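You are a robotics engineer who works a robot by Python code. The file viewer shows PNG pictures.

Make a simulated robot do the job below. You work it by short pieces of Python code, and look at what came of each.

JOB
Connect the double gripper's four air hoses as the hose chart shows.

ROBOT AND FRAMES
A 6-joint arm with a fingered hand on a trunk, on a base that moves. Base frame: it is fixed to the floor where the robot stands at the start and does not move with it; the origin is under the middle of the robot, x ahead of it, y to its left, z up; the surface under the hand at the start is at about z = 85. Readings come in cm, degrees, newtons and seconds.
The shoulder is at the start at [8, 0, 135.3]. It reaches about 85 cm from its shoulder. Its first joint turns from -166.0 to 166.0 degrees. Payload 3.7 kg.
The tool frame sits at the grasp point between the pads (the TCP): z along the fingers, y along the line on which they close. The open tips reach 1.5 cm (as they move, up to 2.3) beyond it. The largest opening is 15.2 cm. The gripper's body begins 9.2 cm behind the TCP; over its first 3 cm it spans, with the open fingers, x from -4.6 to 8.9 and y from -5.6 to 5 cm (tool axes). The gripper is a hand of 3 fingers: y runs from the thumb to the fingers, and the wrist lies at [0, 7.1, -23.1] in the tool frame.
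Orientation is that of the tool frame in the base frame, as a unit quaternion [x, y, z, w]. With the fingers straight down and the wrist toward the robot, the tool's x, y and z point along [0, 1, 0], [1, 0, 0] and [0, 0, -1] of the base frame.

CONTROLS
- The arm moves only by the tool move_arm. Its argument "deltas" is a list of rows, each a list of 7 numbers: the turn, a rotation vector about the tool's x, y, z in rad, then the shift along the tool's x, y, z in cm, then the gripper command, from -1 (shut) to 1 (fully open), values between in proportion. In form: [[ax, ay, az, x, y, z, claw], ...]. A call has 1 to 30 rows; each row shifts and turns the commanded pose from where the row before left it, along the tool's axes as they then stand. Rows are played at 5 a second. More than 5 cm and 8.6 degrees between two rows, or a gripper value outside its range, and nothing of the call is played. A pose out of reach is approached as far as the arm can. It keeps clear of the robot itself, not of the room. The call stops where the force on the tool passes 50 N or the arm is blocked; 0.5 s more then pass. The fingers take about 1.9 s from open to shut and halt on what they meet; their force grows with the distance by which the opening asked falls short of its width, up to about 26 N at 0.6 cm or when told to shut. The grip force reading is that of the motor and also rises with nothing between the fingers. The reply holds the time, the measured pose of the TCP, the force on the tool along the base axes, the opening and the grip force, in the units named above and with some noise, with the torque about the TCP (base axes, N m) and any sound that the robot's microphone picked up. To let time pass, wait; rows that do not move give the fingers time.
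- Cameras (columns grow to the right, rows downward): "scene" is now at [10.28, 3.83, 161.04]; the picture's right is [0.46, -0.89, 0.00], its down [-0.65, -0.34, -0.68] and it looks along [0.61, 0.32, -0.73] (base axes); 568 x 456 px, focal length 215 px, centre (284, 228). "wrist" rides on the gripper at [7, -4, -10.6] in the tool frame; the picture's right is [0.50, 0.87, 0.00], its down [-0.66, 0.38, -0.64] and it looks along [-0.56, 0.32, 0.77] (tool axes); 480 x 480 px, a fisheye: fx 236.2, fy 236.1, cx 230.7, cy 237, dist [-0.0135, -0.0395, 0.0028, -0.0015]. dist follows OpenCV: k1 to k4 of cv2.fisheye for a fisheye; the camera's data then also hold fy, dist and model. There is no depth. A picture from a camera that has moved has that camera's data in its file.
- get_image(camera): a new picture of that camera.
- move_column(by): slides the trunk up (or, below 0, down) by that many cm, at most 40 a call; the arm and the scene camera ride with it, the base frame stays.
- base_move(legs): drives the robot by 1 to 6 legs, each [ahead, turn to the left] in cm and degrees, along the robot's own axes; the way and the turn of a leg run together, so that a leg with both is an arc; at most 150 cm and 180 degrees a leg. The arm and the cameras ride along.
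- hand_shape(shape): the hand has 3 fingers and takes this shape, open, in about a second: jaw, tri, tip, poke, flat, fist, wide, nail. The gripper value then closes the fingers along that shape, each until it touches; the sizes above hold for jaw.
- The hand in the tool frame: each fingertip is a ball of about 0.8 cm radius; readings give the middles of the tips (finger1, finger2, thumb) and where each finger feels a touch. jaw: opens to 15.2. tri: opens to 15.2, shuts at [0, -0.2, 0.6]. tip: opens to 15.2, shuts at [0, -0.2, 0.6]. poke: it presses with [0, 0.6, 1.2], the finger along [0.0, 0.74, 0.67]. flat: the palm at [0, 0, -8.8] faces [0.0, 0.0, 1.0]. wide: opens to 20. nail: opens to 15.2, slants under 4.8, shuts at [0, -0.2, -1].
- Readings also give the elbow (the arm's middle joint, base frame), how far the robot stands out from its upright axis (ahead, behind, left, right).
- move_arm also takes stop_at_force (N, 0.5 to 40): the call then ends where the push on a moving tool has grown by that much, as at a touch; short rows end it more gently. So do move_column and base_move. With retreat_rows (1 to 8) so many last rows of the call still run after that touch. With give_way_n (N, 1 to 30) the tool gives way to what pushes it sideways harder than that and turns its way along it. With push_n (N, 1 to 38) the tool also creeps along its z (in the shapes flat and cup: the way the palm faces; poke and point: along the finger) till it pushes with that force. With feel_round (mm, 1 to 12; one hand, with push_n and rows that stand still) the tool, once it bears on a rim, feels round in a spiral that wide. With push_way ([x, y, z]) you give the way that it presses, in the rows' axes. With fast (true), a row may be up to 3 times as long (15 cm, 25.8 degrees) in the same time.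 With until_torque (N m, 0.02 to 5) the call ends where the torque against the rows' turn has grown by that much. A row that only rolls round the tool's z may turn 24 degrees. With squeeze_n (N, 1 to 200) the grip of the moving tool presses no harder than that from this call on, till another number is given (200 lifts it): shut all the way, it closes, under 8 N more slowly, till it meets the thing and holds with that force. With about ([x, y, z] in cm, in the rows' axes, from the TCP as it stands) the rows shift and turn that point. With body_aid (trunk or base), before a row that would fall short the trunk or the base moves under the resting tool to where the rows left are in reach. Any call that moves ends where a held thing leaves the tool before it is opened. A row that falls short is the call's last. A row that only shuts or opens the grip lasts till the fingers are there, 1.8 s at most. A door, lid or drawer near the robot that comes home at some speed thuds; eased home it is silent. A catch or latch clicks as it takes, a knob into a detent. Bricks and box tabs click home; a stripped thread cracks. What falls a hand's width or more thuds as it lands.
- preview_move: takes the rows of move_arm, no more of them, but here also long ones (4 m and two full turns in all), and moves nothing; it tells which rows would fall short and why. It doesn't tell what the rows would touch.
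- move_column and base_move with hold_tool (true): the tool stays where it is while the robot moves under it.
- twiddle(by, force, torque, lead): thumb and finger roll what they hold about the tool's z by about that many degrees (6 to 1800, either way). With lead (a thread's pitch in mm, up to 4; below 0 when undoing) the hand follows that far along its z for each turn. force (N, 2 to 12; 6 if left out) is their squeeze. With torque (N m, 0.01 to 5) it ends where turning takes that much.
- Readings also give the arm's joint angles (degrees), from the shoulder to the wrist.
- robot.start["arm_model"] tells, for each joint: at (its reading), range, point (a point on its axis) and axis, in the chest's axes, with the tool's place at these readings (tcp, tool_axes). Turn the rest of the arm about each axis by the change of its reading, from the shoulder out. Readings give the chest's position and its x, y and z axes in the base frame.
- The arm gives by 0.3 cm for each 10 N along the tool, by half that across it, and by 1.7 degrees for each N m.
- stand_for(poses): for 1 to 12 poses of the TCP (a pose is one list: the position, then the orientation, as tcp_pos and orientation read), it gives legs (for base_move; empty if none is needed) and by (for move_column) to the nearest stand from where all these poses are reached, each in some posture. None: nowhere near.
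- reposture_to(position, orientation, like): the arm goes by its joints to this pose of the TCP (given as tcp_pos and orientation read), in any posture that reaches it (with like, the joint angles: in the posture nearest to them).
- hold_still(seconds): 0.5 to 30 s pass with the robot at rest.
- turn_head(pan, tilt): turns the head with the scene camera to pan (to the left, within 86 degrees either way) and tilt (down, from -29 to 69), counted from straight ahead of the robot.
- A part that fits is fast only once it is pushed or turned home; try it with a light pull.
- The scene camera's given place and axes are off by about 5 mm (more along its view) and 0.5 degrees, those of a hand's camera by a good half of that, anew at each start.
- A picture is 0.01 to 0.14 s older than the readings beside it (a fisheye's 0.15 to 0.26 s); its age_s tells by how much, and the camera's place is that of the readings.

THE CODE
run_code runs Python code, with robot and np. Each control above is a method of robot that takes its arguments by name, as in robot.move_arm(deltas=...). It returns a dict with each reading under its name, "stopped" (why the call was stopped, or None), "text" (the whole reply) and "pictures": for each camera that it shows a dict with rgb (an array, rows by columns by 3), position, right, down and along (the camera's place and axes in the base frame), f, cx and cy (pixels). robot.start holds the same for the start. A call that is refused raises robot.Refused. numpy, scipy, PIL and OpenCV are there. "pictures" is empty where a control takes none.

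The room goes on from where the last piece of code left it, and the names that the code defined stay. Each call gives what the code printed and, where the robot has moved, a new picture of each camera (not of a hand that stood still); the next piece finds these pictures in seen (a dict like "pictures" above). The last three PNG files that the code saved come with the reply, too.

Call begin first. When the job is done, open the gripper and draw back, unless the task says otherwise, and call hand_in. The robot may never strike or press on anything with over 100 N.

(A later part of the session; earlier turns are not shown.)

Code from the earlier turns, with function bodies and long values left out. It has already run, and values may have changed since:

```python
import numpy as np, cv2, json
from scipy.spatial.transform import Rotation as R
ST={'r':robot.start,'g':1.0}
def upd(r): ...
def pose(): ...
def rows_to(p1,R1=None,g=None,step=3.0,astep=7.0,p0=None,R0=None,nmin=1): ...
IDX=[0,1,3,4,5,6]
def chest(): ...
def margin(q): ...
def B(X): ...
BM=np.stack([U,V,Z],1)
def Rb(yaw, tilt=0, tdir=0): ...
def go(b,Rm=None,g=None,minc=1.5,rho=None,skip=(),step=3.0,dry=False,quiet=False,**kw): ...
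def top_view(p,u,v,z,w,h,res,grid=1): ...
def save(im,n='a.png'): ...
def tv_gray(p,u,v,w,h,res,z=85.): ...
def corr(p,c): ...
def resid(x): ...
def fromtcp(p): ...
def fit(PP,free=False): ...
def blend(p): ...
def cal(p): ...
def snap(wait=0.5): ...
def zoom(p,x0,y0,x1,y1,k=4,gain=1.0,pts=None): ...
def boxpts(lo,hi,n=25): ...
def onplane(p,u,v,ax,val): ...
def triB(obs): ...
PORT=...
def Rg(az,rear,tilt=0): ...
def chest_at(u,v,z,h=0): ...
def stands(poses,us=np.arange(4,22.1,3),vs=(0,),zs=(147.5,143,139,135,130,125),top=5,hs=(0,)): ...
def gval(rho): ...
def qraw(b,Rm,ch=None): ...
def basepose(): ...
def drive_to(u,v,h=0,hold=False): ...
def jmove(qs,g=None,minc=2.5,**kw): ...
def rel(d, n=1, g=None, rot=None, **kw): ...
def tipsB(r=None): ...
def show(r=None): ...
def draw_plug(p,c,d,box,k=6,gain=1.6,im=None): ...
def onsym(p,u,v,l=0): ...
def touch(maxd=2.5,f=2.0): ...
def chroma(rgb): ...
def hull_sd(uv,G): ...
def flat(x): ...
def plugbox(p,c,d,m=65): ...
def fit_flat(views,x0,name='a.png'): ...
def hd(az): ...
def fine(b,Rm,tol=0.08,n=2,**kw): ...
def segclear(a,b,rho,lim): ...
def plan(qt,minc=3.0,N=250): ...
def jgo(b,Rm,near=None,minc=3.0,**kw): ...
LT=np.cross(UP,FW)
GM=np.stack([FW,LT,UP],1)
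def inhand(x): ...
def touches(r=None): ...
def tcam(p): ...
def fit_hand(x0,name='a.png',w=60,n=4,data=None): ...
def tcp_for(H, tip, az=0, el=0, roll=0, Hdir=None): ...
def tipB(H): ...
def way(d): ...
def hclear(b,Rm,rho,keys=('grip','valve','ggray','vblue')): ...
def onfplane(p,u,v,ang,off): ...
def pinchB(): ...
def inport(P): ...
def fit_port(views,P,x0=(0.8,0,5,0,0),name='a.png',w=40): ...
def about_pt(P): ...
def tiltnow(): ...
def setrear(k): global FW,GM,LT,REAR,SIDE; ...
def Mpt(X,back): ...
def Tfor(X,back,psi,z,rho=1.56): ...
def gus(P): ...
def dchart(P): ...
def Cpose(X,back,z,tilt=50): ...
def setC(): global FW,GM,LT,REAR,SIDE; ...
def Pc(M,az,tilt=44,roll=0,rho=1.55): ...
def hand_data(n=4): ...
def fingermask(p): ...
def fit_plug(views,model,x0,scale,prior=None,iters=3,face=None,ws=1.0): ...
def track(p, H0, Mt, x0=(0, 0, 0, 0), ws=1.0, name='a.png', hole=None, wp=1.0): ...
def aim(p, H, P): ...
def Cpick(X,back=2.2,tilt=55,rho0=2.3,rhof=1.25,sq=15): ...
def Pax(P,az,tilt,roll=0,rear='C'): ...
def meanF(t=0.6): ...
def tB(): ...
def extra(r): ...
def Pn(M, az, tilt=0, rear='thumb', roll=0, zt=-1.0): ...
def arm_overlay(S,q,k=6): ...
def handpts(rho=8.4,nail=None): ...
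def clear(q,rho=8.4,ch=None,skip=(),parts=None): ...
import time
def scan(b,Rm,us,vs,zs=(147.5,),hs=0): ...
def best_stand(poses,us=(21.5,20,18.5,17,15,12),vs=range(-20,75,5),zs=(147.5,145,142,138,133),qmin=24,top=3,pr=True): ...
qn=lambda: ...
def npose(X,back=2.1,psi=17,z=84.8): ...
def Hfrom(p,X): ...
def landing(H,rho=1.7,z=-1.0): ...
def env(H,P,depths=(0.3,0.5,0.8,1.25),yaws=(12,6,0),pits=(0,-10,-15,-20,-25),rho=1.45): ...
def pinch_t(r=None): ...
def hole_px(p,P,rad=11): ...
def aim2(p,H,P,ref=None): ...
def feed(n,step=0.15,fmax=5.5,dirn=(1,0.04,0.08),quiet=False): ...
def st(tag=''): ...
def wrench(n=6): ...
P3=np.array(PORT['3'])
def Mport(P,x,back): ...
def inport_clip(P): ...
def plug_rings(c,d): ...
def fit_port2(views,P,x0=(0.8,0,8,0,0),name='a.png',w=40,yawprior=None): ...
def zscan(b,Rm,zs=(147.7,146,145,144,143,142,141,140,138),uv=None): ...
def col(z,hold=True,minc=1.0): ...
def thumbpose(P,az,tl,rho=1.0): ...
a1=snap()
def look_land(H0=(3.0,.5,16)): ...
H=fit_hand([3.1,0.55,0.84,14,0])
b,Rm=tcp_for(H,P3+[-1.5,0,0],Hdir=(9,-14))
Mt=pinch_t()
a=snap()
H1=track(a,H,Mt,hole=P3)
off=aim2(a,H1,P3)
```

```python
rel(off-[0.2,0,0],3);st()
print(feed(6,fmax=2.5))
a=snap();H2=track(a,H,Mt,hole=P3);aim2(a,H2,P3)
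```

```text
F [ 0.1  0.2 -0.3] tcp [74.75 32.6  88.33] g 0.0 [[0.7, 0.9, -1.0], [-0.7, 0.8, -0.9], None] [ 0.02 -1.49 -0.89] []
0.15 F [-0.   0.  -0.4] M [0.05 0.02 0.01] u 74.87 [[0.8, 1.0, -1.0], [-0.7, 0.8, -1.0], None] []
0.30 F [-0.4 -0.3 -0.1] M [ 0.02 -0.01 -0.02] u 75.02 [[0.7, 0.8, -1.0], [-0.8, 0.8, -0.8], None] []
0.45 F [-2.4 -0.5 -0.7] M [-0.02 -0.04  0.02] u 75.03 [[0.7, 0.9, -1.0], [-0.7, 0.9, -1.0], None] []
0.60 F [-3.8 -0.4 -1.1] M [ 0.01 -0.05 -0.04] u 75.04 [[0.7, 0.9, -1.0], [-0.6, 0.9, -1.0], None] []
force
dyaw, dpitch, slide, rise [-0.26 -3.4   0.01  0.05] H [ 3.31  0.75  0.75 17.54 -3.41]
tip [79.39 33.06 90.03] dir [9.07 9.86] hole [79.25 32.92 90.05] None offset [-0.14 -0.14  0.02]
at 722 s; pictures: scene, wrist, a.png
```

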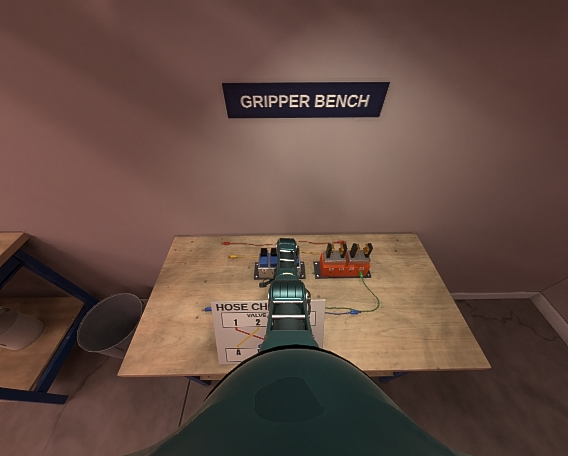

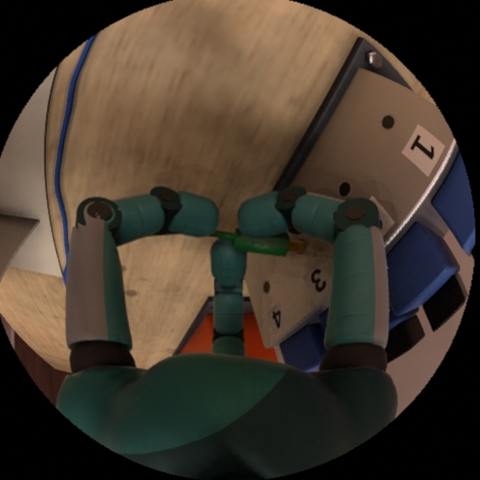

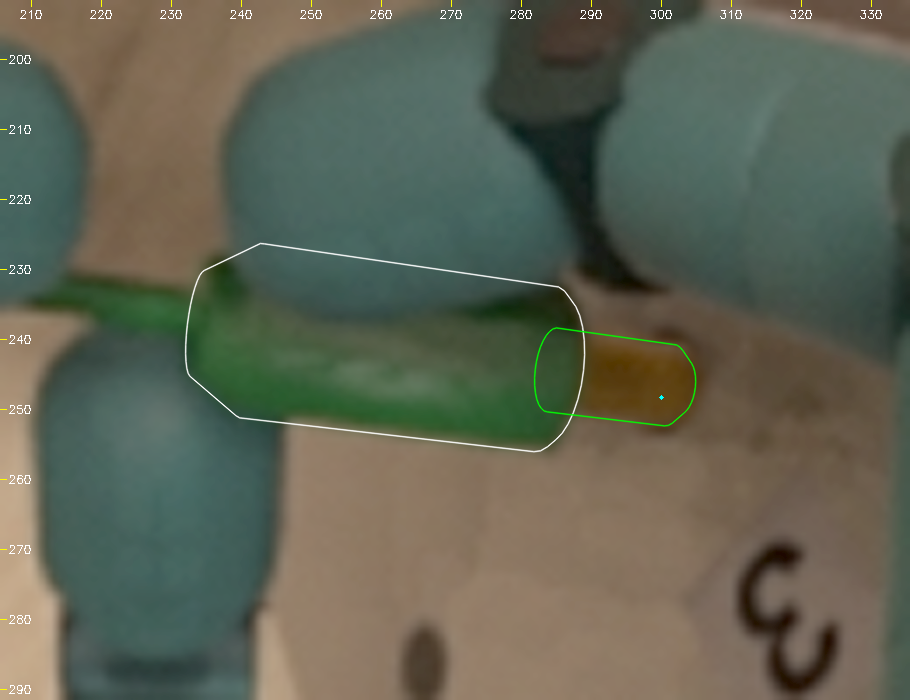

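```python
def pinchW(Mt): p,Rc=pose();return B(p+Rc.apply(Mt))
def trk(H0,Mt,P,x0=None,name='a.png'):
    a=snap(0);x0=ST.get('tx',(0,0,0,0)) if x0 is None else x0
    c0,d0=inhand(H0);s0=(Mt-c0)@d0;M0=c0+s0*d0
    def m(x):
        d=inhand([0,0,0,H0[3]+x[0],H0[4]+x[1]])[1];up=np.cross(d0,LT)
        return M0+up*x[3]+d*(x[2]-s0),d
    t=tcam(a);Ct=np.stack([t['right'],t['down'],t['along']],1);Cw=np.stack([a['right'],a['down'],a['along']],1);Rw=Cw@Ct.T
    P=np.array(P,float)
    def prior(x):
        c,d=m(x);tip=B(a['position']+Rw@(c+1.1*d-t['position']))
        return np.repeat([x[3]*0.8,(tip[1]-P[1])*0.6,(tip[2]-P[2])*0.6],30)
    x=fit_plug([t],m,x0,[2,2,.1,.1],prior=prior,iters=3,ws=0.3);ST['tx']=x
    c,d=m(x);cg,dg=GM.T@c,GM.T@d;Hn=np.array([*cg,np.degrees(np.arctan2(dg[1],dg[0])),np.degrees(np.arcsin(dg[2]))])
    tip=B(a['position']+Rw@(c+1.25*d-t['position']));dB=B(Rw@d)
    print('   in hand yaw %.1f pitch %.1f slide %.2f rise %.2f | depth %.2f dv %.2f dz %.2f | plug yaw %.1f pitch %.1f | room %.2f'%(Hn[3],Hn[4],x[2],x[3],*(tip-P),*np.degrees(dB[1:]),hclear(B(pose()[0]),pose()[1].as_matrix(),1.55)[0]))
    if name:
        bx=plugbox(t,c,d);save(draw_plug(t,c,d,bx,7,im=zoom(a,*bx,7,1.6)),name)
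    return Hn,tip-P,np.degrees(dB[1:])
ST['tx']=(0,-3,0,0);F=st()
for i in range(6):
    du=np.clip((F[0]+3.2)*0.05,-0.06,0.1)
    r=rel([du,0,0.12],1);e=extra(r);F=st(str(i)+str(e))
    if i%2: Hn,dp,dr=trk(H,Mt,P3)
    if abs(F[2])>3 or F[0]>-0.8 or e: break
```

```text
F [-3.4 -0.4 -1. ] tcp [75.05 32.63 88.24] g 0.0 [[0.7, 0.9, -1.0], [-0.7, 1.0, -0.9], None] [ 0.02 -1.49 -0.89] []
0[] F [-4.4 -0.8 -1.3] tcp [75.04 32.56 88.43] g 0.2 [[0.7, 0.9, -1.0], [-0.7, 0.9, -1.0], None] [ 0.02 -1.49 -0.89] []
1[] F [-3.7 -0.7 -1.3] tcp [75.03 32.53 88.45] g 0.0 [[0.7, 1.0, -1.0], [-0.7, 0.9, -1.0], None] [ 0.02 -1.49 -0.89] []
   in hand yaw 17.0 pitch -6.0 slide 0.01 rise 0.04 | depth 0.13 dv 0.05 dz -0.00 | plug yaw 8.4 pitch 7.2 | room 0.57
2[] F [-3.9 -0.3 -1. ] tcp [74.96 32.53 88.54] g 0.1 [[0.7, 0.8, -1.0], [-0.7, 0.9, -1.0], None] [ 0.02 -1.49 -0.89] []
3[] F [-3.3 -0.1 -1.2] tcp [74.99 32.53 88.72] g 0.0 [[0.7, 0.8, -1.0], [-0.7, 0.9, -0.9], None] [ 0.02 -1.49 -0.89] []
   in hand yaw 17.7 pitch -10.0 slide -0.00 rise 0.01 | depth 0.07 dv 0.06 dz 0.00 | plug yaw 8.9 pitch 3.3 | room 0.61
4[] F [-3.  -0.5 -0.6] tcp [75.02 32.63 88.84] g 0.1 [[0.6, 0.9, -1.0], [-0.7, 0.8, -1.0], None] [ 0.02 -1.49 -0.89] []
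5[] F [-4.2 -0.6 -0.9] tcp [75.03 32.58 88.88] g 0.1 [[0.6, 0.9, -1.0], [-0.7, 0.9, -0.8], None] [ 0.02 -1.49 -0.89] []
   in hand yaw 19.5 pitch -11.1 slide -0.06 rise -0.02 | depth 0.11 dv 0.26 dz 0.04 | plug yaw 10.6 pitch 2.1 | room 0.57
at 729 s; pictures: scene, wrist, a.png
```

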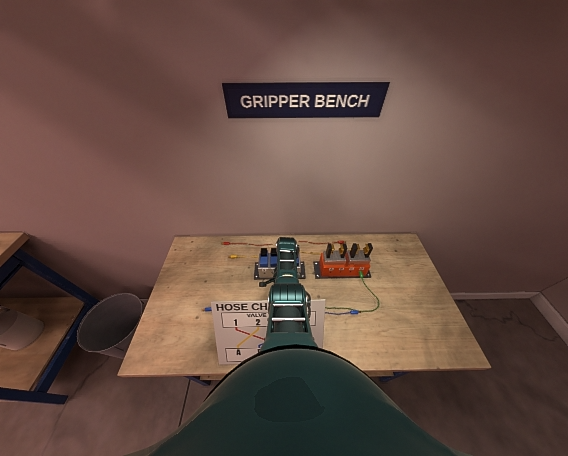

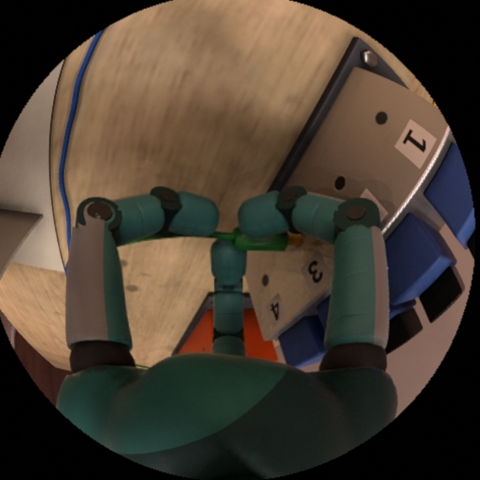

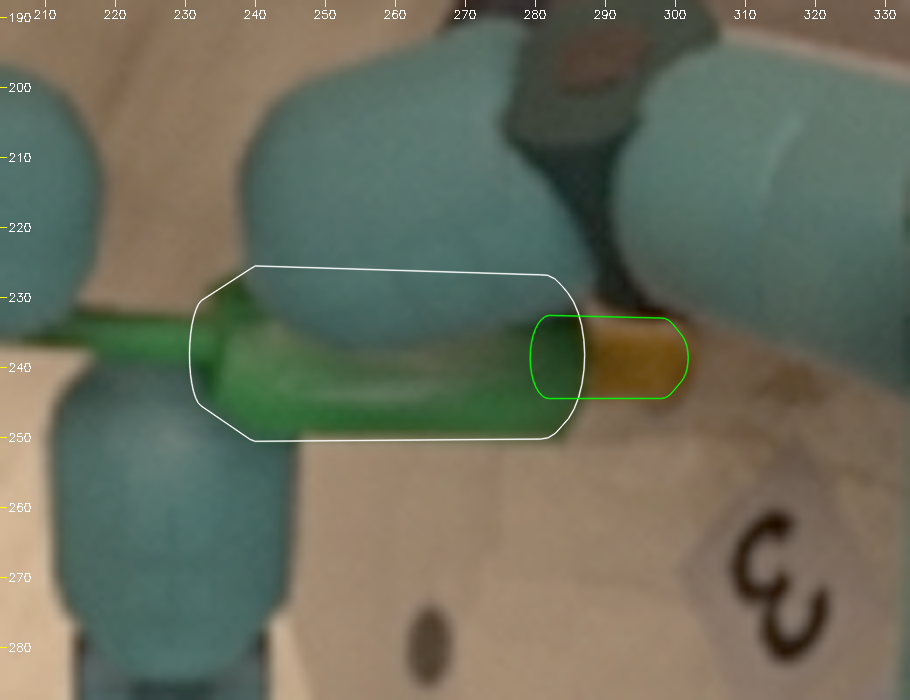

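```python
def pivot(n,dtilt=0,dyaw=0,dz=0,dv=0,ft=3.5,P=P3,every=2):
    F=meanF(0.5)
    for i in range(n):
        du=np.clip((F[0]+ft)*0.05,-0.06,0.1)
        r=rel([du,dv,dz],1,rot=[0,-dtilt,dyaw],about=[float(x) for x in Mt]);e=extra(r);F=st(str(i)+str(e))
        if i%every==every-1 or i==n-1: ST['trk']=trk(H,Mt,P)
        if np.hypot(F[1],F[2])>3 or F[0]>-0.5 or e: print('halt');break
    print(ST['r']['joint angles'],clear(qn(),1.55,parts=('fore',))[0])
pivot(4,dtilt=2.5)
```

```text
0[] F [-3.  -0.9 -0.6] tcp [75.08 32.5  89.03] g 0.1 [[0.7, 0.9, -1.0], [-0.7, 0.8, -1.0], None] [ 0.02 -1.49 -0.89] []
1[] F [-3.8 -0.8 -0.7] tcp [75.1  32.46 89.01] g 0.1 [[0.7, 0.9, -0.9], [-0.7, 0.9, -1.0], None] [ 0.02 -1.49 -0.89] []
   in hand yaw 20.8 pitch -18.0 slide -0.08 rise 0.01 | depth 0.08 dv 0.22 dz 0.10 | plug yaw 11.1 pitch -0.3 | room 0.92
2[] F [-1.3  0.1 -0.1] tcp [75.31 32.54 89.01] g 0.0 [[0.7, 0.9, -0.9], [-0.7, 0.9, -1.0], None] [ 0.02 -1.49 -0.89] []
3[] F [-3.2 -0.5 -0.5] tcp [75.4  32.41 88.97] g 0.1 [[0.7, 0.9, -0.9], [-0.6, 0.8, -0.9], None] [ 0.02 -1.49 -0.89] []
   in hand yaw 21.9 pitch -23.8 slide -0.09 rise -0.02 | depth 0.15 dv 0.15 dz 0.01 | plug yaw 11.4 pitch -1.0 | room 1.06
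[-0.1, 27.4, 0.0, 57.3, 3.2, -100.5, 7.6] (1.8, 'chart', 'fore')
at 734 s; pictures: scene, wrist, a.png
```

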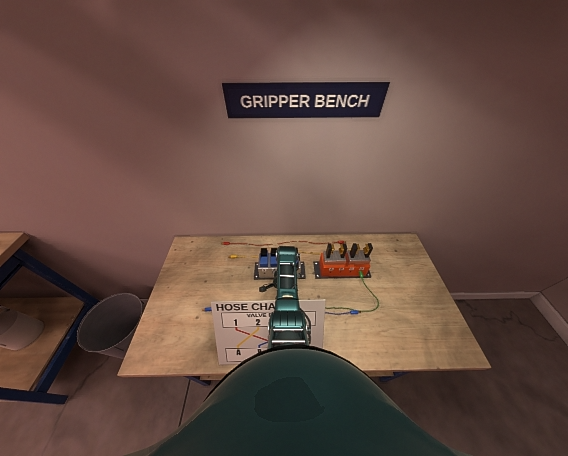

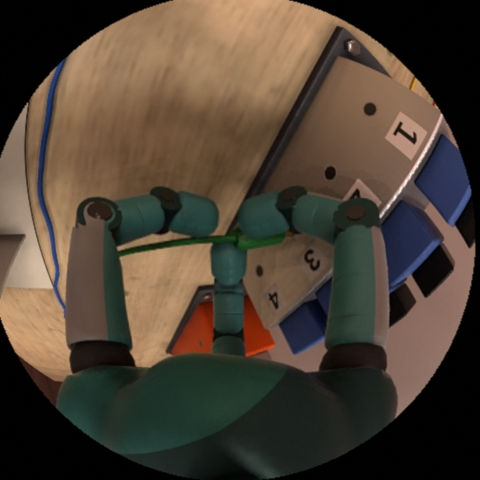

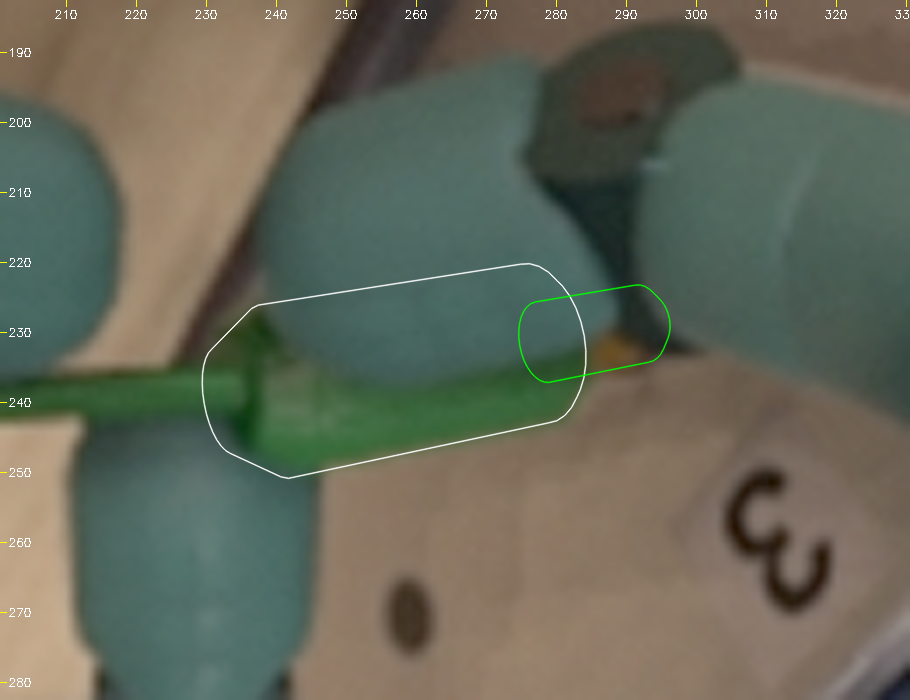

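```python
pivot(6,dv=0.12)
```

```text
0[] F [-3.8 -1.  -0.5] tcp [75.38 32.68 88.96] g 0.1 [[0.7, 0.8, -1.0], [-0.7, 0.9, -0.9], None] [ 0.02 -1.49 -0.89] []
1[] F [-3.  -1.2 -0.3] tcp [75.4  32.76 89.08] g 0.0 [[0.8, 0.9, -0.8], [-0.7, 0.9, -0.9], None] [ 0.02 -1.49 -0.89] []
   in hand yaw 17.2 pitch -24.3 slide -0.14 rise 0.00 | depth 0.23 dv 0.22 dz 0.10 | plug yaw 7.0 pitch -0.9 | room 1.08
2[] F [-3.  -1.4 -0.6] tcp [75.41 32.81 89.08] g 0.2 [[0.6, 0.9, -1.1], [-0.6, 0.9, -0.9], None] [ 0.02 -1.49 -0.89] []
3[] F [-2.9 -1.6 -0. ] tcp [75.41 33.05 88.91] g 0.1 [[0.7, 0.9, -1.0], [-0.8, 0.9, -0.9], None] [ 0.02 -1.49 -0.89] []
   in hand yaw 13.8 pitch -24.8 slide -0.08 rise -0.01 | depth 0.38 dv 0.26 dz -0.03 | plug yaw 3.9 pitch -1.2 | room 1.05
4[] F [-4.2 -1.7 -0.4] tcp [75.44 33.08 89.19] g 0.2 [[0.7, 0.8, -1.0], [-0.7, 0.9, -0.9], None] [ 0.03 -1.48 -1.01] []
5[] F [-3.5 -1.5  0.2] tcp [75.37 33.17 88.95] g 0.0 [[0.6, 0.8, -1.0], [-0.7, 1.0, -0.8], None] [ 0.04 -1.47 -0.9 ] []
   in hand yaw 10.6 pitch -24.6 slide -0.08 rise -0.03 | depth 0.29 dv 0.28 dz -0.05 | plug yaw 1.1 pitch -0.8 | room 1.11
[-1.1, 27.5, 0.0, 57.1, 3.5, -100.3, 8.7] (1.9, 'chart', 'fore')
at 741 s; pictures: scene, wrist, a.png
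```

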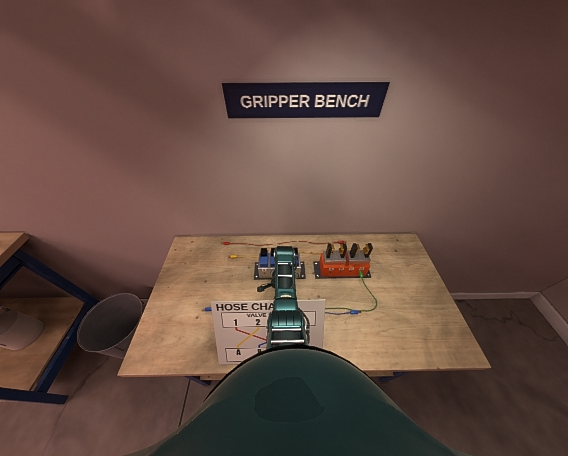

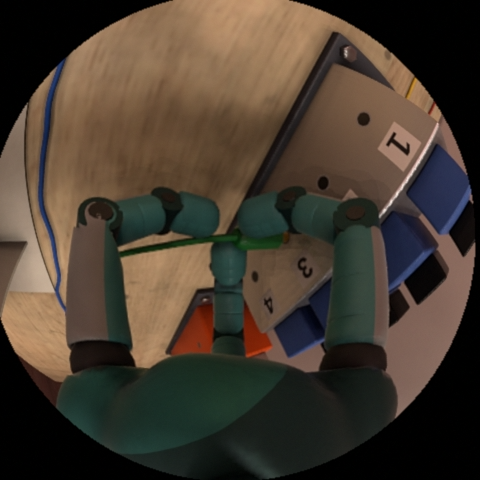

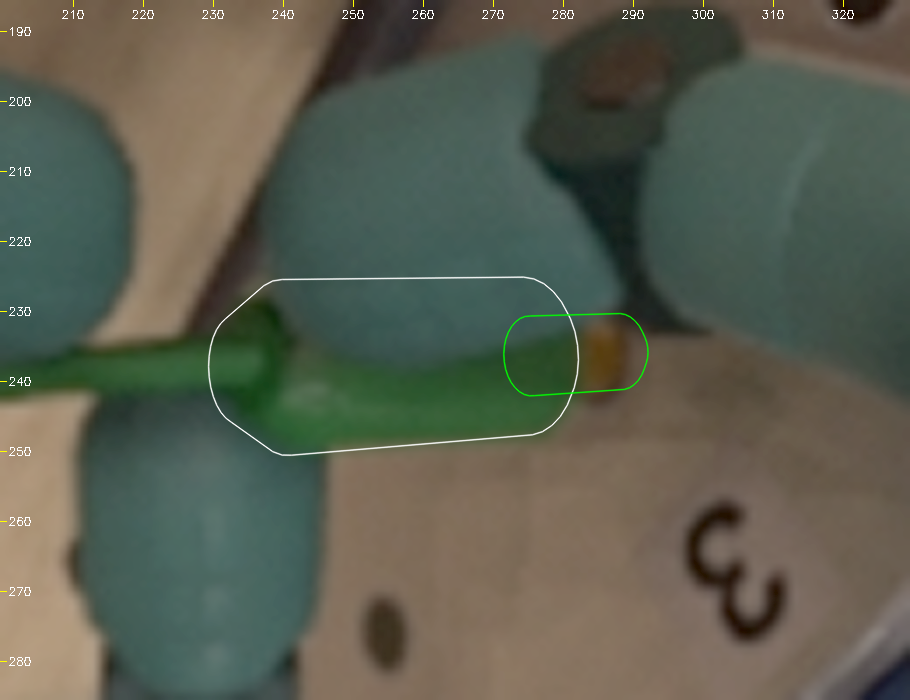

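```python
pivot(2,dyaw=2.0,dv=-0.03)
rel([0,0,0],4,g=gval(1.15),squeeze_n=12);st('tight');print(ST['r']['fingertips']);trk(H,Mt,P3)
print(feed(5,step=0.15,fmax=8,dirn=(1,0,0)));trk(H,Mt,P3)
```

```text
0[] F [-4.1 -1.1 -0.3] tcp [75.42 33.14 88.93] g 0.1 [[0.6, 0.8, -1.0], [-0.7, 0.8, -1.0], None] [ 0.02 -1.44 -0.98] []
1[] F [-3.8 -1.2  0.1] tcp [75.31 33.19 88.94] g 0.0 [[0.6, 0.9, -0.9], [-0.7, 0.9, -0.8], None] [-0.02 -1.49 -0.86] []
   in hand yaw 5.3 pitch -25.2 slide -0.05 rise -0.01 | depth 0.27 dv 0.24 dz 0.01 | plug yaw 0.1 pitch -1.1 | room 1.49
[-0.8, 27.3, 0.0, 57.3, 2.5, -100.5, 4.6] (1.8, 'chart', 'fore')
tight F [-3.7 -0.7  0. ] tcp [75.48 33.18 88.95] g 0.1 [[0.6, 0.9, -0.7], [-0.7, 1.1, -0.7], None] [ 0.01 -1.37 -0.78] []
[[1.16, 0.72, -0.83], [-1.17, 0.69, -0.8], [0.01, -1.37, -0.78]]
   in hand yaw 5.2 pitch -22.9 slide 0.03 rise -0.20 | depth 0.58 dv 0.23 dz -0.01 | plug yaw 0.1 pitch 1.3 | room 1.35
0.15 F [-3.9 -0.6  0.5] M [ 0.   -0.02 -0.05] u 75.58 [[0.7, 0.9, -0.7], [-0.5, 0.9, -0.8], None] []
0.30 F [-4.6 -0.5 -0.1] M [ 0.02 -0.05 -0.05] u 75.63 [[0.6, 0.8, -0.7], [-0.6, 1.0, -0.7], None] []
0.45 F [-7.4 -0.4 -0.1] M [ 0.   -0.07 -0.08] u 75.50 [[0.6, 0.9, -0.7], [-0.6, 0.9, -0.7], None] []
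0.60 F [-9.3 -0.5 -0. ] M [-0.04 -0.1  -0.03] u 75.72 [[0.6, 1.0, -0.6], [-0.6, 0.9, -0.5], None] []
force
   in hand yaw 6.1 pitch -23.4 slide -0.00 rise -0.04 | depth 0.69 dv 0.26 dz 0.05 | plug yaw 0.8 pitch 0.5 | room 1.08
at 751 s; pictures: scene, wrist, a.png
```

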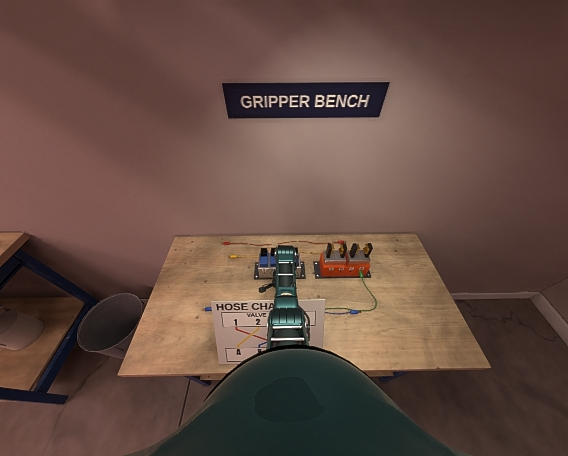

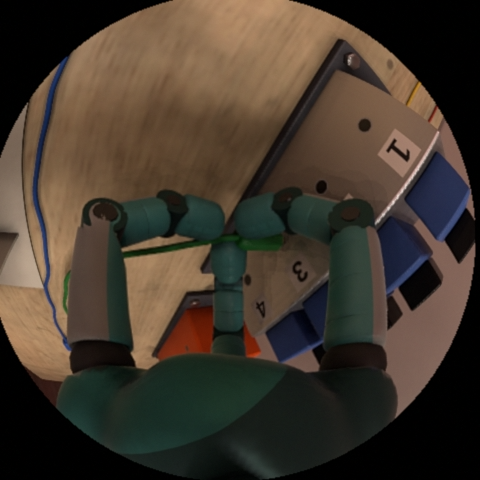

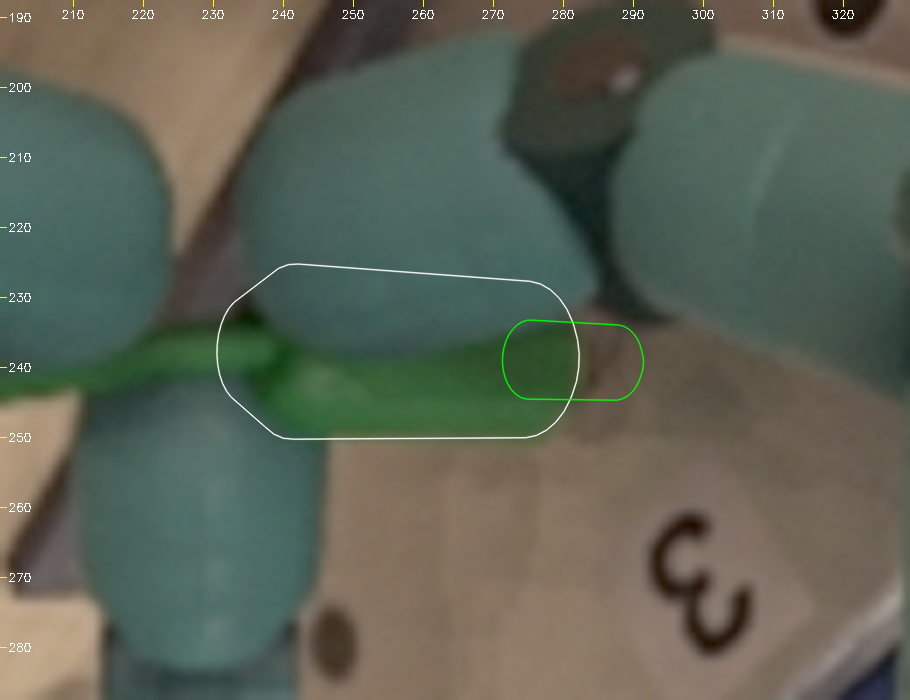

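```python
print(feed(8,step=0.12,fmax=15,dirn=(1,-0.05,0)));print(ST['r']['fingertips']);trk(H,Mt,P3)
```

```text
0.12 F [-9.6 -0.6  0.2] M [-0.02 -0.09  0.  ] u 75.76 [[0.6, 1.0, -0.7], [-0.6, 0.8, -0.7], None] []
0.24 F [-11.4  -0.3  -0.3] M [ 0.02 -0.13 -0.03] u 75.82 [[0.6, 0.9, -0.8], [-0.6, 0.8, -0.7], None] []
0.36 F [-11.9  -0.5  -0.1] M [ 0.02 -0.13 -0.03] u 75.83 [[0.6, 0.9, -0.7], [-0.6, 0.8, -0.6], None] []
0.48 F [-12.8  -0.7  -0.4] M [-0.03 -0.16  0.01] u 75.86 [[0.6, 0.9, -0.6], [-0.6, 0.8, -0.6], None] []
0.60 F [-13.9  -0.6   0.3] M [ 0.04 -0.17 -0.03] u 75.91 [[0.5, 0.8, -0.7], [-0.6, 0.8, -0.8], None] []
0.72 F [-10.8  -0.6  -0.6] M [-0.   -0.14  0.01] u 76.21 [[0.6, 0.8, -0.7], [-0.6, 0.8, -0.7], None] ['heard: snap']
snap
[[1.18, 0.59, -0.99], [-1.04, 0.56, -0.97], [-0.01, -1.23, -0.98]]
   in hand yaw 6.1 pitch -22.6 slide 0.03 rise 0.02 | depth 1.23 dv 0.16 dz 0.09 | plug yaw 0.9 pitch 1.2 | room 0.59
at 757 s; pictures: scene, wrist, a.png
```

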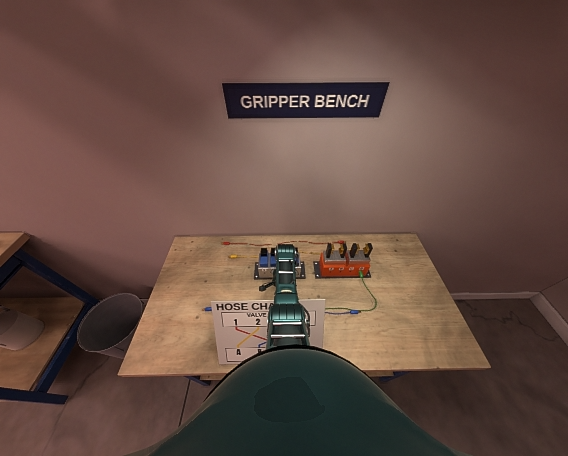

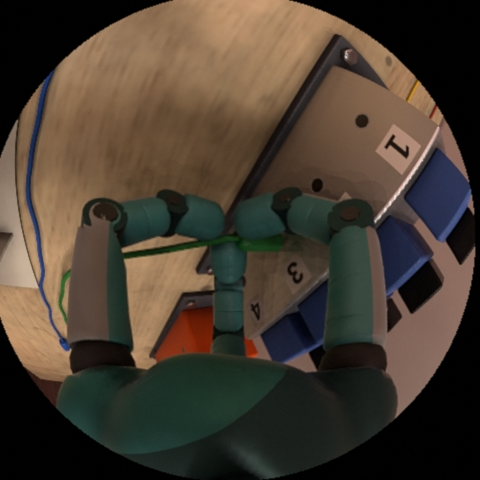

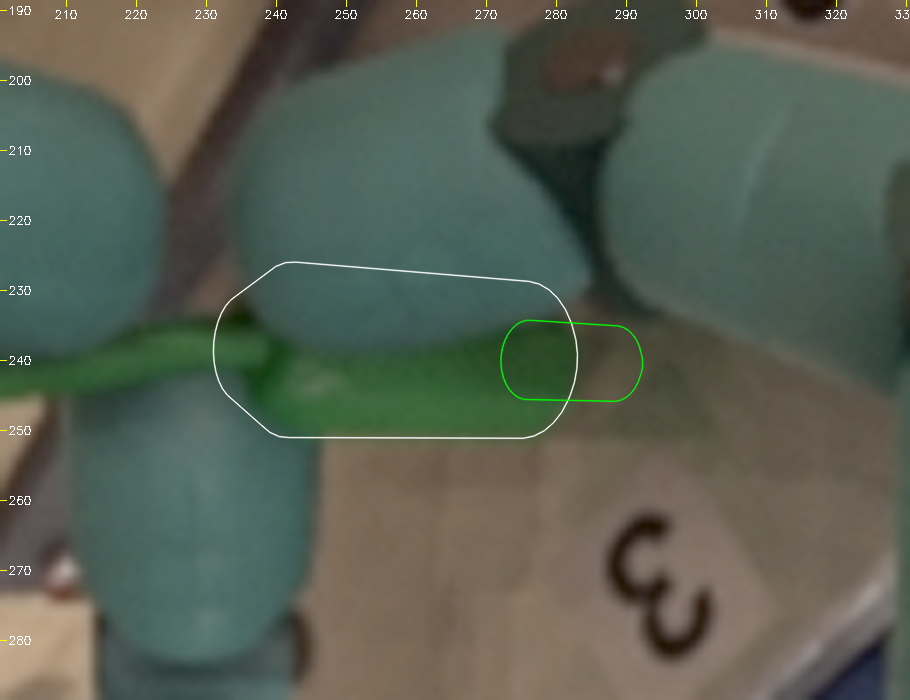

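```python
for i in range(8):
    rel([-0.15,0,0],1);F=st(str(i))
    if F[0]>1.5 or (touches()[0] is None and touches()[1] is None): break
rel([-0.1,0,0],1,g=gval(2.0),squeeze_n=200);rel([0,0,0],6);st()
rel([-0.5,0.2,0],2);rel([0,0,0],3,g=gval(2.4));st()
rel([0,0.6,0.3],2,rot=[0,8,0]);rel([0,0.3,2.5],4);a=snap();st();save(zoom(a,150,120,350,300,5,1.6))
```

```text
0 F [-8.6 -0.3 -0.3] tcp [76.2  33.07 88.95] g 0.1 [[0.6, 0.8, -0.7], [-0.6, 0.8, -0.8], None] [-0.01 -1.23 -0.98] []
1 F [-5.8 -0.2 -1. ] tcp [76.19 33.07 88.96] g 0.0 [[0.6, 0.8, -0.7], [-0.6, 0.9, -0.6], None] [-0.01 -1.23 -0.98] []
2 F [-2.6 -0.9 -1.5] tcp [76.17 33.05 88.85] g 0.1 [[0.6, 0.8, -0.7], [-0.5, 0.9, -0.6], None] [-0.02 -1.23 -0.94] []
3 F [-0.8  0.1 -2.6] tcp [76.16 33.05 88.88] g 0.1 [[0.6, 0.8, -0.7], [-0.4, 0.8, -0.6], None] [-0.01 -1.14 -0.86] []
4 F [ 1.1  0.  -1.9] tcp [76.24 33.07 88.79] g 0.1 [[0.6, 0.8, -0.7], [-0.5, 0.8, -0.6], None] [ 0.01 -1.2  -0.96] []
5 F [ 3.2  0.2 -2.6] tcp [76.22 33.06 88.81] g 0.0 [[0.5, 0.8, -0.7], [-0.5, 0.8, -0.6], None] [ 0.   -1.27 -0.9 ] []
 F [-0.3 -0.1 -0.1] tcp [75.9  33.21 88.99] g 0.1 [None, None, None] [-0.04 -2.1  -0.98] []
 F [ 0.3  0.3 -0.2] tcp [75.34 33.31 88.95] g 0.1 [None, None, None] [-0.05 -2.47 -0.96] []
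 F [0.5 0.4 0. ] tcp [75.39 34.41 91.81] g 0.1 [None, None, None] [-0.05 -2.47 -0.96] []
at 772 s; pictures: scene, wrist, a.png
```

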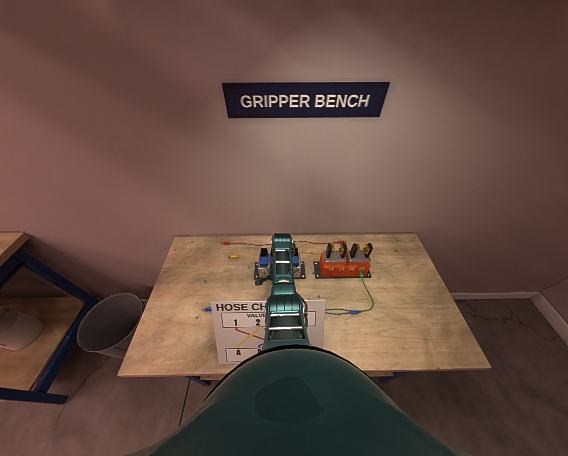

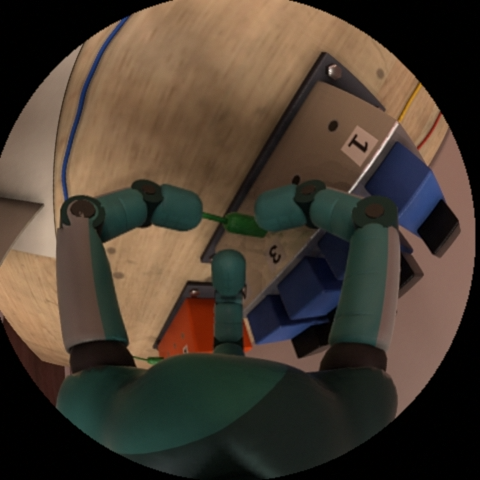

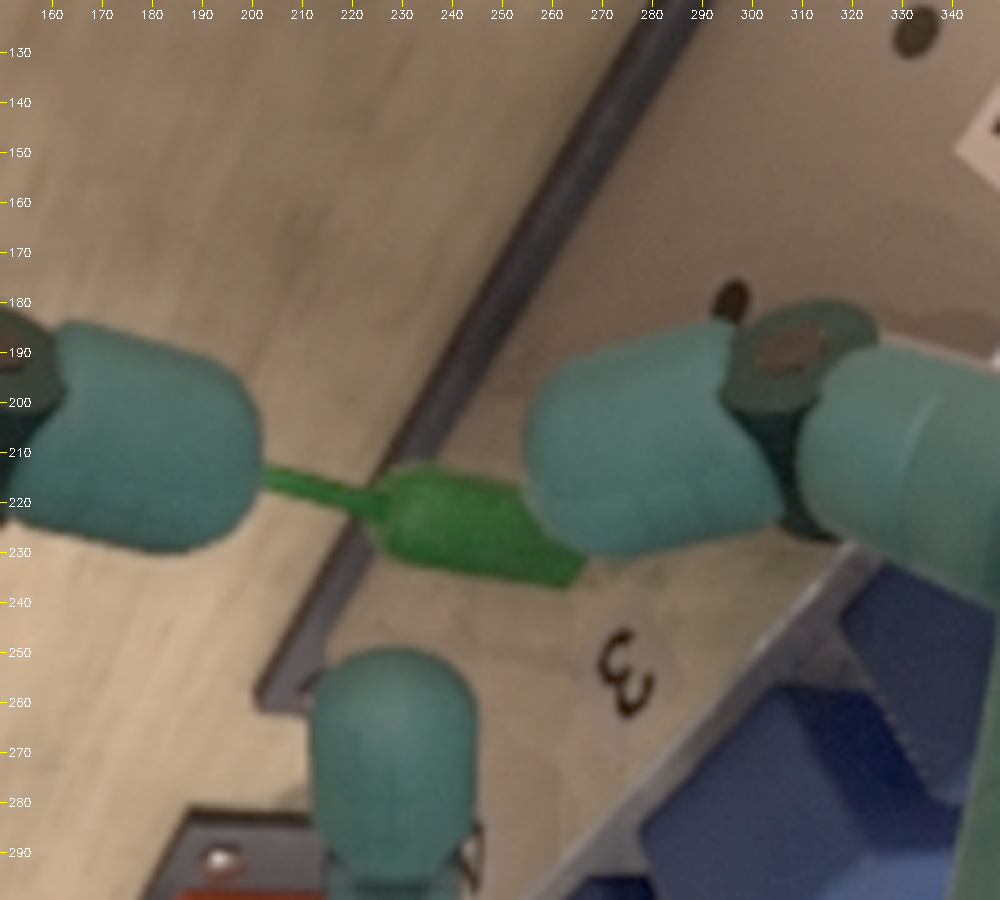

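```python
DONE=['D','3']
def nclear(b,Rm,rho,skip=()):
    hp,hr,nm=handpts(rho);P=np.array(b)+hp@(BM.T@Rm).T;best=(9,None,None)
    for k in DONE:
        if k in skip: continue
        p0=np.array(PORT[k]);s=np.clip(p0[0]-P[:,0],0,2.4);d=np.linalg.norm(P-(p0-s[:,None]*np.array([1,0,0])),axis=1)-hr-0.7
        if d.min()<best[0]: best=(round(float(d.min()),2),k,int(d.argmin()))
    return best
def ins_poses(P,roll,sg=1):
    # the three key poses of the pivot insertion: start, levelled, home
    P=np.array(P,float);Hs=np.array([3.3,0.75*sg,0.8,17*sg,-2]);Hm=np.array([3.1,0.45*sg,-0.1,10*sg,-24]);He=np.array([3.1,0.25*sg,-0.1,5*sg,-24])
    return [tcp_for(Hs,P+[0.2,0,0],roll=roll,Hdir=(9*sg,-14)),tcp_for(Hm,P+[0.35,0,0],roll=roll),tcp_for(He,P+[1.25,0,0],roll=roll)]
for sg in (1,-1):
  for roll in (0,10,18,-10):
    o=[]
    for b,Rm in ins_poses(PORT['4'],roll,sg):
        q=qraw(b,Rm);o.append((hclear(b,Rm,1.5)[0],nclear(b,Rm,1.5)[0],None if q is None else (int(q[3]),clear(q,2,parts=('fore','wrist','cam'))[0][0])))
    print(sg,roll,o)
ST['nail']=True
for psi in (16,-16):
    T,Rm=npose([65,64.5,90],2.55,psi);zscan(T,Rm,zs=(147,143,140,137,134,131,128,125))
del ST['nail']
```

```text
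1 0 [(0.47, -0.05, (28, 5.6)), (1.02, -0.04, (55, 2.0)), (0.47, -0.11, (51, 2.6))]
1 10 [(0.47, 0.3, None), (1.07, 0.45, (52, 1.7)), (0.48, 0.41, (47, 2.5))]
1 18 [(0.49, 0.5, None), (1.08, 0.89, (46, 1.6)), (0.5, 0.86, (40, 2.5))]
1 -10 [(0.47, -0.46, (29, 5.1)), (1.02, -0.39, (55, 1.4)), (0.47, -0.48, (50, 2.0))]
-1 0 [(1.01, -0.81, (29, 5.2)), (1.25, -0.09, (55, 1.9)), (0.63, -0.28, (51, 2.5))]
-1 10 [(1.05, -0.51, (19, 6.7)), (1.28, 0.43, (51, 2.0)), (0.68, 0.29, (46, 2.6))]
-1 18 [(1.06, -0.06, None), (1.28, 0.89, (43, 1.9)), (0.68, 0.78, (38, 2.7))]
-1 -10 [(0.84, -0.9, (27, 4.8)), (1.21, -0.43, (55, 1.3)), (0.56, -0.7, (51, 1.9))]
[(137, 34, -114, 0.1), (134, 46, -122, -0.7), (131, 53, -129, -1.3), (128, 59, -134, -2.0), (125, 64, -139, -2.6)]
[(140, 39, -99, 1.6), (137, 50, -106, 1.0), (134, 58, -112, 0.4), (131, 64, -117, -0.1), (128, 69, -121, -0.8), (125, 73, -125, -1.4)]
at 772 s; pictures: none, as the robot has not moved
```

```python
def bestz(poses,u,v,zs=np.arange(147.6,120,-0.5),qmin=23):
    best=None
    for z in zs:
        ch=chest_at(u,v,z);cl=99;q3=[]
        for b,Rm in poses:
            q=qraw(b,Rm,ch)
            if q is None or q[3]<qmin or margin(q)<1.5: cl=-99;break
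            cl=min(cl,clear(q,2,ch,parts=('fore','upper','wrist','flange'))[0][0]);q3.append(int(q[3]))
        if cl>-50: return (round(float(z),1),cl,q3)
IP=ins_poses(PORT['4'],12,1);PK=[npose([65,64.5,90],2.55,16)]
for u in (18.5,20,21.5):
    for v in (20,25,30,35,40,45):
        print(u,v,'ins',bestz(IP,u,v),'pick',bestz(PK,u,v))
go([72,36,97],Rb(30,15,10),minc=0.5,rho=2.4,step=2);go([70,50,100],Rb(75,15,30),minc=1.0,rho=2.4,step=2);a0=snap()
save(top_view(a0,66,55,85.4,30,22,25,2),'b.png')
```

```text
18.5 20 ins (145.6, 0.6, [25, 54, 50]) pick None
18.5 25 ins (145.6, 0.5, [26, 55, 51]) pick None
18.5 30 ins (145.1, 0.5, [25, 55, 51]) pick None
18.5 35 ins (143.6, 0.1, [25, 56, 51]) pick (138.6, 1.3, [25])
18.5 40 ins (141.1, -0.7, [27, 57, 52]) pick (143.1, 2.6, [26])
18.5 45 ins None pick (146.6, 4.0, [26])
20 20 ins (147.6, 1.1, [26, 54, 50]) pick None
20 25 ins (147.6, 1.1, [27, 55, 51]) pick None
20 30 ins (147.1, 1.0, [26, 55, 51]) pick (134.6, -0.2, [24])
20 35 ins (145.6, 0.6, [28, 56, 52]) pick (140.6, 1.5, [24])
20 40 ins (143.6, 0.1, [26, 56, 51]) pick (144.6, 2.6, [28])
20 45 ins (140.6, -0.6, [25, 56, 51]) pick (147.6, 3.7, [31])
21.5 20 ins (147.6, 0.6, [39, 60, 57]) pick None
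21.5 25 ins (147.6, 0.6, [40, 61, 57]) pick None
21.5 30 ins (147.6, 0.8, [37, 60, 56]) pick (136.6, -0.1, [25])
21.5 35 ins (147.6, 1.2, [28, 56, 51]) pick (142.1, 1.4, [26])
21.5 40 ins (145.6, 0.7, [28, 56, 52]) pick (146.1, 2.7, [28])
21.5 45 ins (143.1, 0.2, [23, 55, 50]) pick (147.6, 3.0, [40])
NO IK
Traceback (most recent call last):
  File "code134", line 15, in <module>
    go([72,36,97],Rb(30,15,10),minc=0.5,rho=2.4,step=2);go([70,50,100],Rb(75,15,30),minc=1.0,rho=2.4,step=2);a0=snap()
    ~~^^^^^^^^^^^^^^^^^^^^^^^^^^^^^^^^^^^^^^^^^^^^^^^^^
  File "code11", line 29, in go
    if Q is None: print('NO IK');raise RuntimeError('no ik')
                                 ^^^^^^^^^^^^^^^^^^^^^^^^^^^
RuntimeError: no ik
at 772 s; pictures: none, as the robot has not moved
```

```python
def qinfo(b,Rm,rho=2.4):
    q=qraw(b,Rm);print(np.round(b,1),None if q is None else (np.round(q[IDX]).astype(int).tolist(),clear(q,rho)[:2]))
for w in (([73,36,96],Rb(10,22,0)),([72,45,97],Rb(45,20,20)),([68,58,95],Rb(74,12,35)),([66,61,92],Rb(74,8,35))): qinfo(*w)
go([73,36,96],Rb(10,22,0),minc=0.5,rho=2.4,step=2);go([72,45,97],Rb(45,20,20),minc=1.0,rho=2.4,step=2);a0=snap()
go([68,58,95],Rb(74,12,35),minc=1.0,rho=2.4,step=2);a1=snap()
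save(np.hstack([top_view(p,66,55,85.4,30,22,25,2) for p in (a0,a1)]),'b.png')
```

```text
[73 36 96] ([-6, 24, 79, -6, -121, -5], [(2.8, 'chart', 'cam'), (4.0, 'vblue', 'tip')])
[72 45 97] ([-20, 25, 79, -19, -119, -30], [(-0.2, 'chart', 'cam'), (4.0, 'vblue', 'tip')])
[68 58 95] ([-38, 33, 60, -25, -113, -40], [(-2.1, 'chart', 'cam'), (9.7, 'table', 'tip')])
[66 61 92] ([-42, 40, 40, -22, -106, -32], [(-0.4, 'chart', 'cam'), (6.7, 'foot', 'tip')])
NO IK
Traceback (most recent call last):
  File "code135", line 5, in <module>
    go([73,36,96],Rb(10,22,0),minc=0.5,rho=2.4,step=2);go([72,45,97],Rb(45,20,20),minc=1.0,rho=2.4,step=2);a0=snap()
    ~~^^^^^^^^^^^^^^^^^^^^^^^^^^^^^^^^^^^^^^^^^^^^^^^^
  File "code11", line 29, in go
    if Q is None: print('NO IK');raise RuntimeError('no ik')
                                 ^^^^^^^^^^^^^^^^^^^^^^^^^^^
RuntimeError: no ik
at 772 s; pictures: none, as the robot has not moved
```

```python
WP=[([75,42,91.5],Rb(0,17,0)),([73.5,52,91.5],Rb(15,15,15)),([70,61,91],Rb(45,13,35)),([66.5,63,91],Rb(74,9,35))]
for w in WP: qinfo(*w)
```

```text
[75.  42.  91.5] ([-12, 35, 50, 4, -107, 11], [(1.5, 'valve', 'tip'), (2.2, 'vblue', 'fing')])
[73.5 52.  91.5] ([-23, 42, 36, 3, -103, 7], [(3.5, 'valve', 'fing'), (3.5, 'vblue', 'fing')])
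[70 61 91] None
[66.5 63.  91. ] None
at 772 s; pictures: none, as the robot has not moved
```

```python
from scipy.spatial.transform import Slerp
def okq(q): return q is not None and q[3]>=23 and margin(q)>=1.0
def route(WP,rho=2.4,minc=0.8,uv=None,z0=None,start=None,zend=None,zs=np.arange(147.6,119,-1.0),sub=3.0,pr=True):
    u,v,h=basepose() if uv is None else uv
    p,Rc=pose();W=[(B(p),Rc.as_matrix()) if start is None else start]
    for b,Rm in WP:
        b=np.array(b,float);b0,R0=W[-1];sl=Slerp([0,1],R.from_matrix([R0,Rm]));ang=np.degrees(R.from_matrix(R0.T@Rm).magnitude())
        n=int(max(1,np.ceil(np.linalg.norm(b-b0)/sub),np.ceil(ang/12)))
        W+=[(b0+(b-b0)*i/n,sl(i/n).as_matrix()) for i in range(1,n+1)]
    z0=chest()[0][2] if z0 is None else z0;zs=np.array(sorted(set(list(np.round(zs,2))+[round(z0,2)]+([zend] if zend else []))))
    Cc=np.full((len(W),len(zs)),-99.)
    for i,(b,Rm) in enumerate(W):
        for j,z in enumerate(zs):
            ch=chest_at(u,v,z,h);q=qraw(b,Rm,ch)
            if okq(q) or (i==0 and q is not None and abs(z-z0)<.01): Cc[i,j]=clear(q,rho,ch,parts=('fore','upper','wrist','flange','palm','cam'))[0][0]
    j0=int(np.argmin(abs(zs-z0)));Cc[0,j0]=max(Cc[0,j0],minc)
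    import heapq
    pq=[(0,0,j0,())];seen_=set()
    while pq:
        c,i,j,path=heapq.heappop(pq)
        if (i,j) in seen_: continue
        seen_.add((i,j));path=path+((i,j),)
        if i==len(W)-1 and (zend is None or abs(zs[j]-zend)<.01):
            if pr: print('route ok; trunk',[(a_,float(zs[b_])) for k,(a_,b_) in enumerate(path) if k and path[k-1][0]==a_ and (k==len(path)-1 or path[k+1][0]!=a_)],'min arm room',min(Cc[k] for k in path),'hand room',min((hclear(b,Rm,rho,keys=('grip','valve','ggray','vblue','vblack','gjaw','vplate','gplate','foot'))[:2] for b,Rm in W)),min(nclear(b,Rm,rho)[:2] for b,Rm in W) )
            return W,zs,path
        prevcol=len(path)>1 and path[-2][0]==i
        for di,dj in ((1,0),(0,1),(0,-1)):
            a_,b_=i+di,j+dj
            if a_<len(W) and 0<=b_<len(zs) and Cc[a_,b_]>=minc:
                heapq.heappush(pq,(c+(0.1 if di else (0.15 if prevcol else 2))+max(0,2.5-Cc[a_,b_])*0.6,a_,b_,path))
    print('no route');print([ (np.round(W[i][0]).tolist(),Cc[i].max(),[float(x) for x in zs[Cc[i]>=minc][[0,-1]]] if (Cc[i]>=minc).any() else None) for i in range(len(W))]);return None
def follow(rt,step=1.5,**kw):
    W,zs,path=rt;k=0
    while k<len(path)-1:
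        if path[k+1][0]==path[k][0]:
            while k<len(path)-1 and path[k+1][0]==path[k][0]: k+=1
            col(float(zs[path[k][1]]),True,minc=0.2)
        else:
            rows=[];p0,R0=pose()
            while k<len(path)-1 and path[k+1][0]!=path[k][0]:
                k+=1;b,Rm=W[path[k][0]];p1,R1=BM@b,R.from_matrix(Rm)
                rows+=rows_to(p1,R1,None,step,6.0,p0=p0,R0=R0);p0,R0=p1,R1
            for i in range(0,len(rows),30):
                r=upd(robot.move_arm(deltas=rows[i:i+30],**kw))
                if r['stopped'] or 'out of reach' in r['text']: print(r['text']);raise RuntimeError('stopped')
    print('at',np.round(B(pose()[0]),2),ST['r']['joint angles'],'chest',chest()[0][2],touches())
WP=[([75,42,91.5],Rb(0,17,0)),([73.5,52,91.5],Rb(15,15,15)),([70,61,90],Rb(45,13,35)),([66.5,63,90],Rb(74,9,35))]
t0=time.time();rt=route(WP);print(time.time()-t0)
```

```text
route ok; trunk [(8, 144.6)] min arm room 1.8 hand room (0.7, 'valve') (1.65, '3')
0.8145847320556641
at 772 s; pictures: none, as the robot has not moved
```

```python
follow(rt);a0=snap();save(top_view(a0,66,60,85.6,20,16,35,1),'b.png')
```

```text
column 144.68 clear 4.0 None [72.65 54.03 90.98] [-26.4, 40.2, 0.0, 44.9, 0.6, -110.6, 3.0]
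at [66.54 63.08 90.18] [-43.7, 43.6, 0.0, 35.0, -21.2, -104.6, -29.7] chest 144.68 [None, None, None]
at 780 s; pictures: scene, wrist, b.png
```

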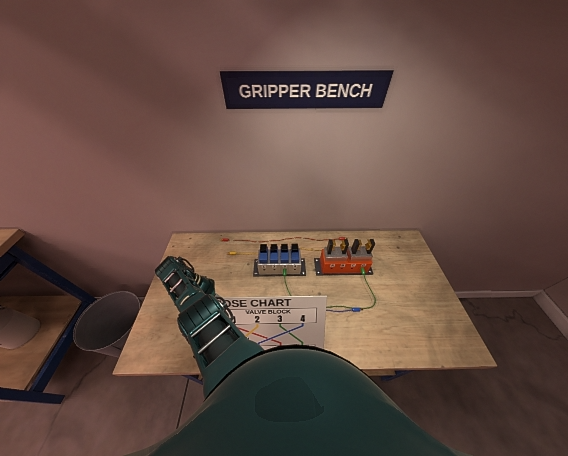

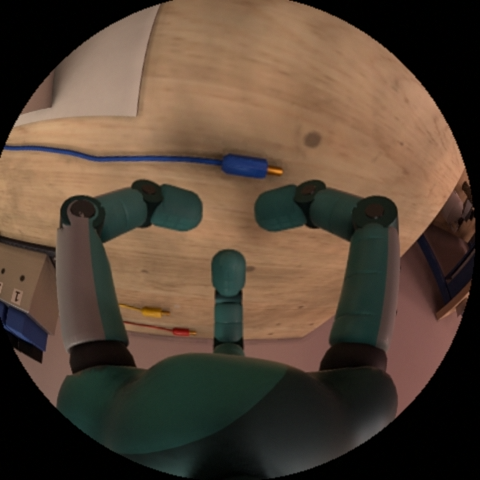

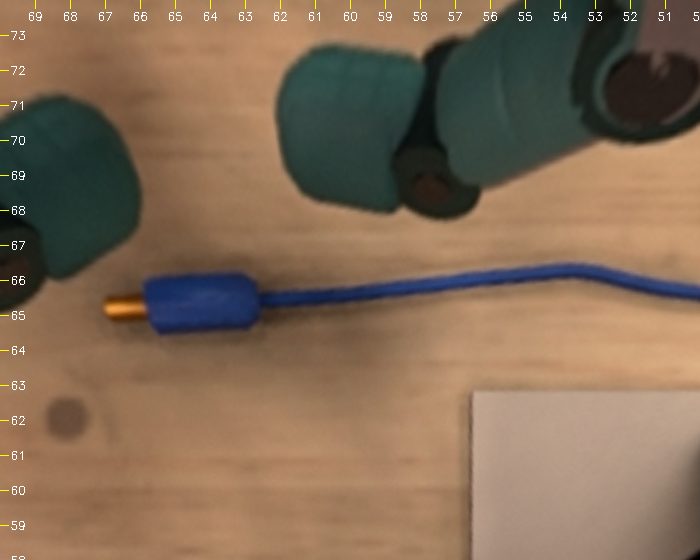

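```python
X=fit_flat([a0],[65.25,65.7,93])
T,Rm=npose(X,2.6,16);zscan(T,Rm,zs=(141,140,139,138,137,136))
rt=route([([T[0],T[1],88],Rb(X[2]-16,3,35)),([T[0],T[1],86.8],Rm),(T,Rm)],minc=0.4,zs=np.arange(147.6,130,-0.5))
T2,Rm2=npose(X,2.6,-16);zscan(T2,Rm2,zs=(143,142,141,140,139))
```

```text
shoulder u,v, az [65.2  65.63 93.6 ]
[(137, 26, -109, 1.2), (136, 32, -113, 0.7)]
no route
[([67.0, 63.0, 90.0], np.float64(1.9), [141.6, 146.1]), ([65.0, 62.0, 88.0], np.float64(1.4), [140.1, 142.6]), ([65.0, 62.0, 87.0], np.float64(2.1), [138.1, 139.1]), ([65.0, 62.0, 85.0], np.float64(1.3), [136.1, 137.1])]
[(141, 27, -91, 2.7), (140, 34, -95, 2.3), (139, 39, -98, 2.1)]
at 780 s; pictures: a.png
```

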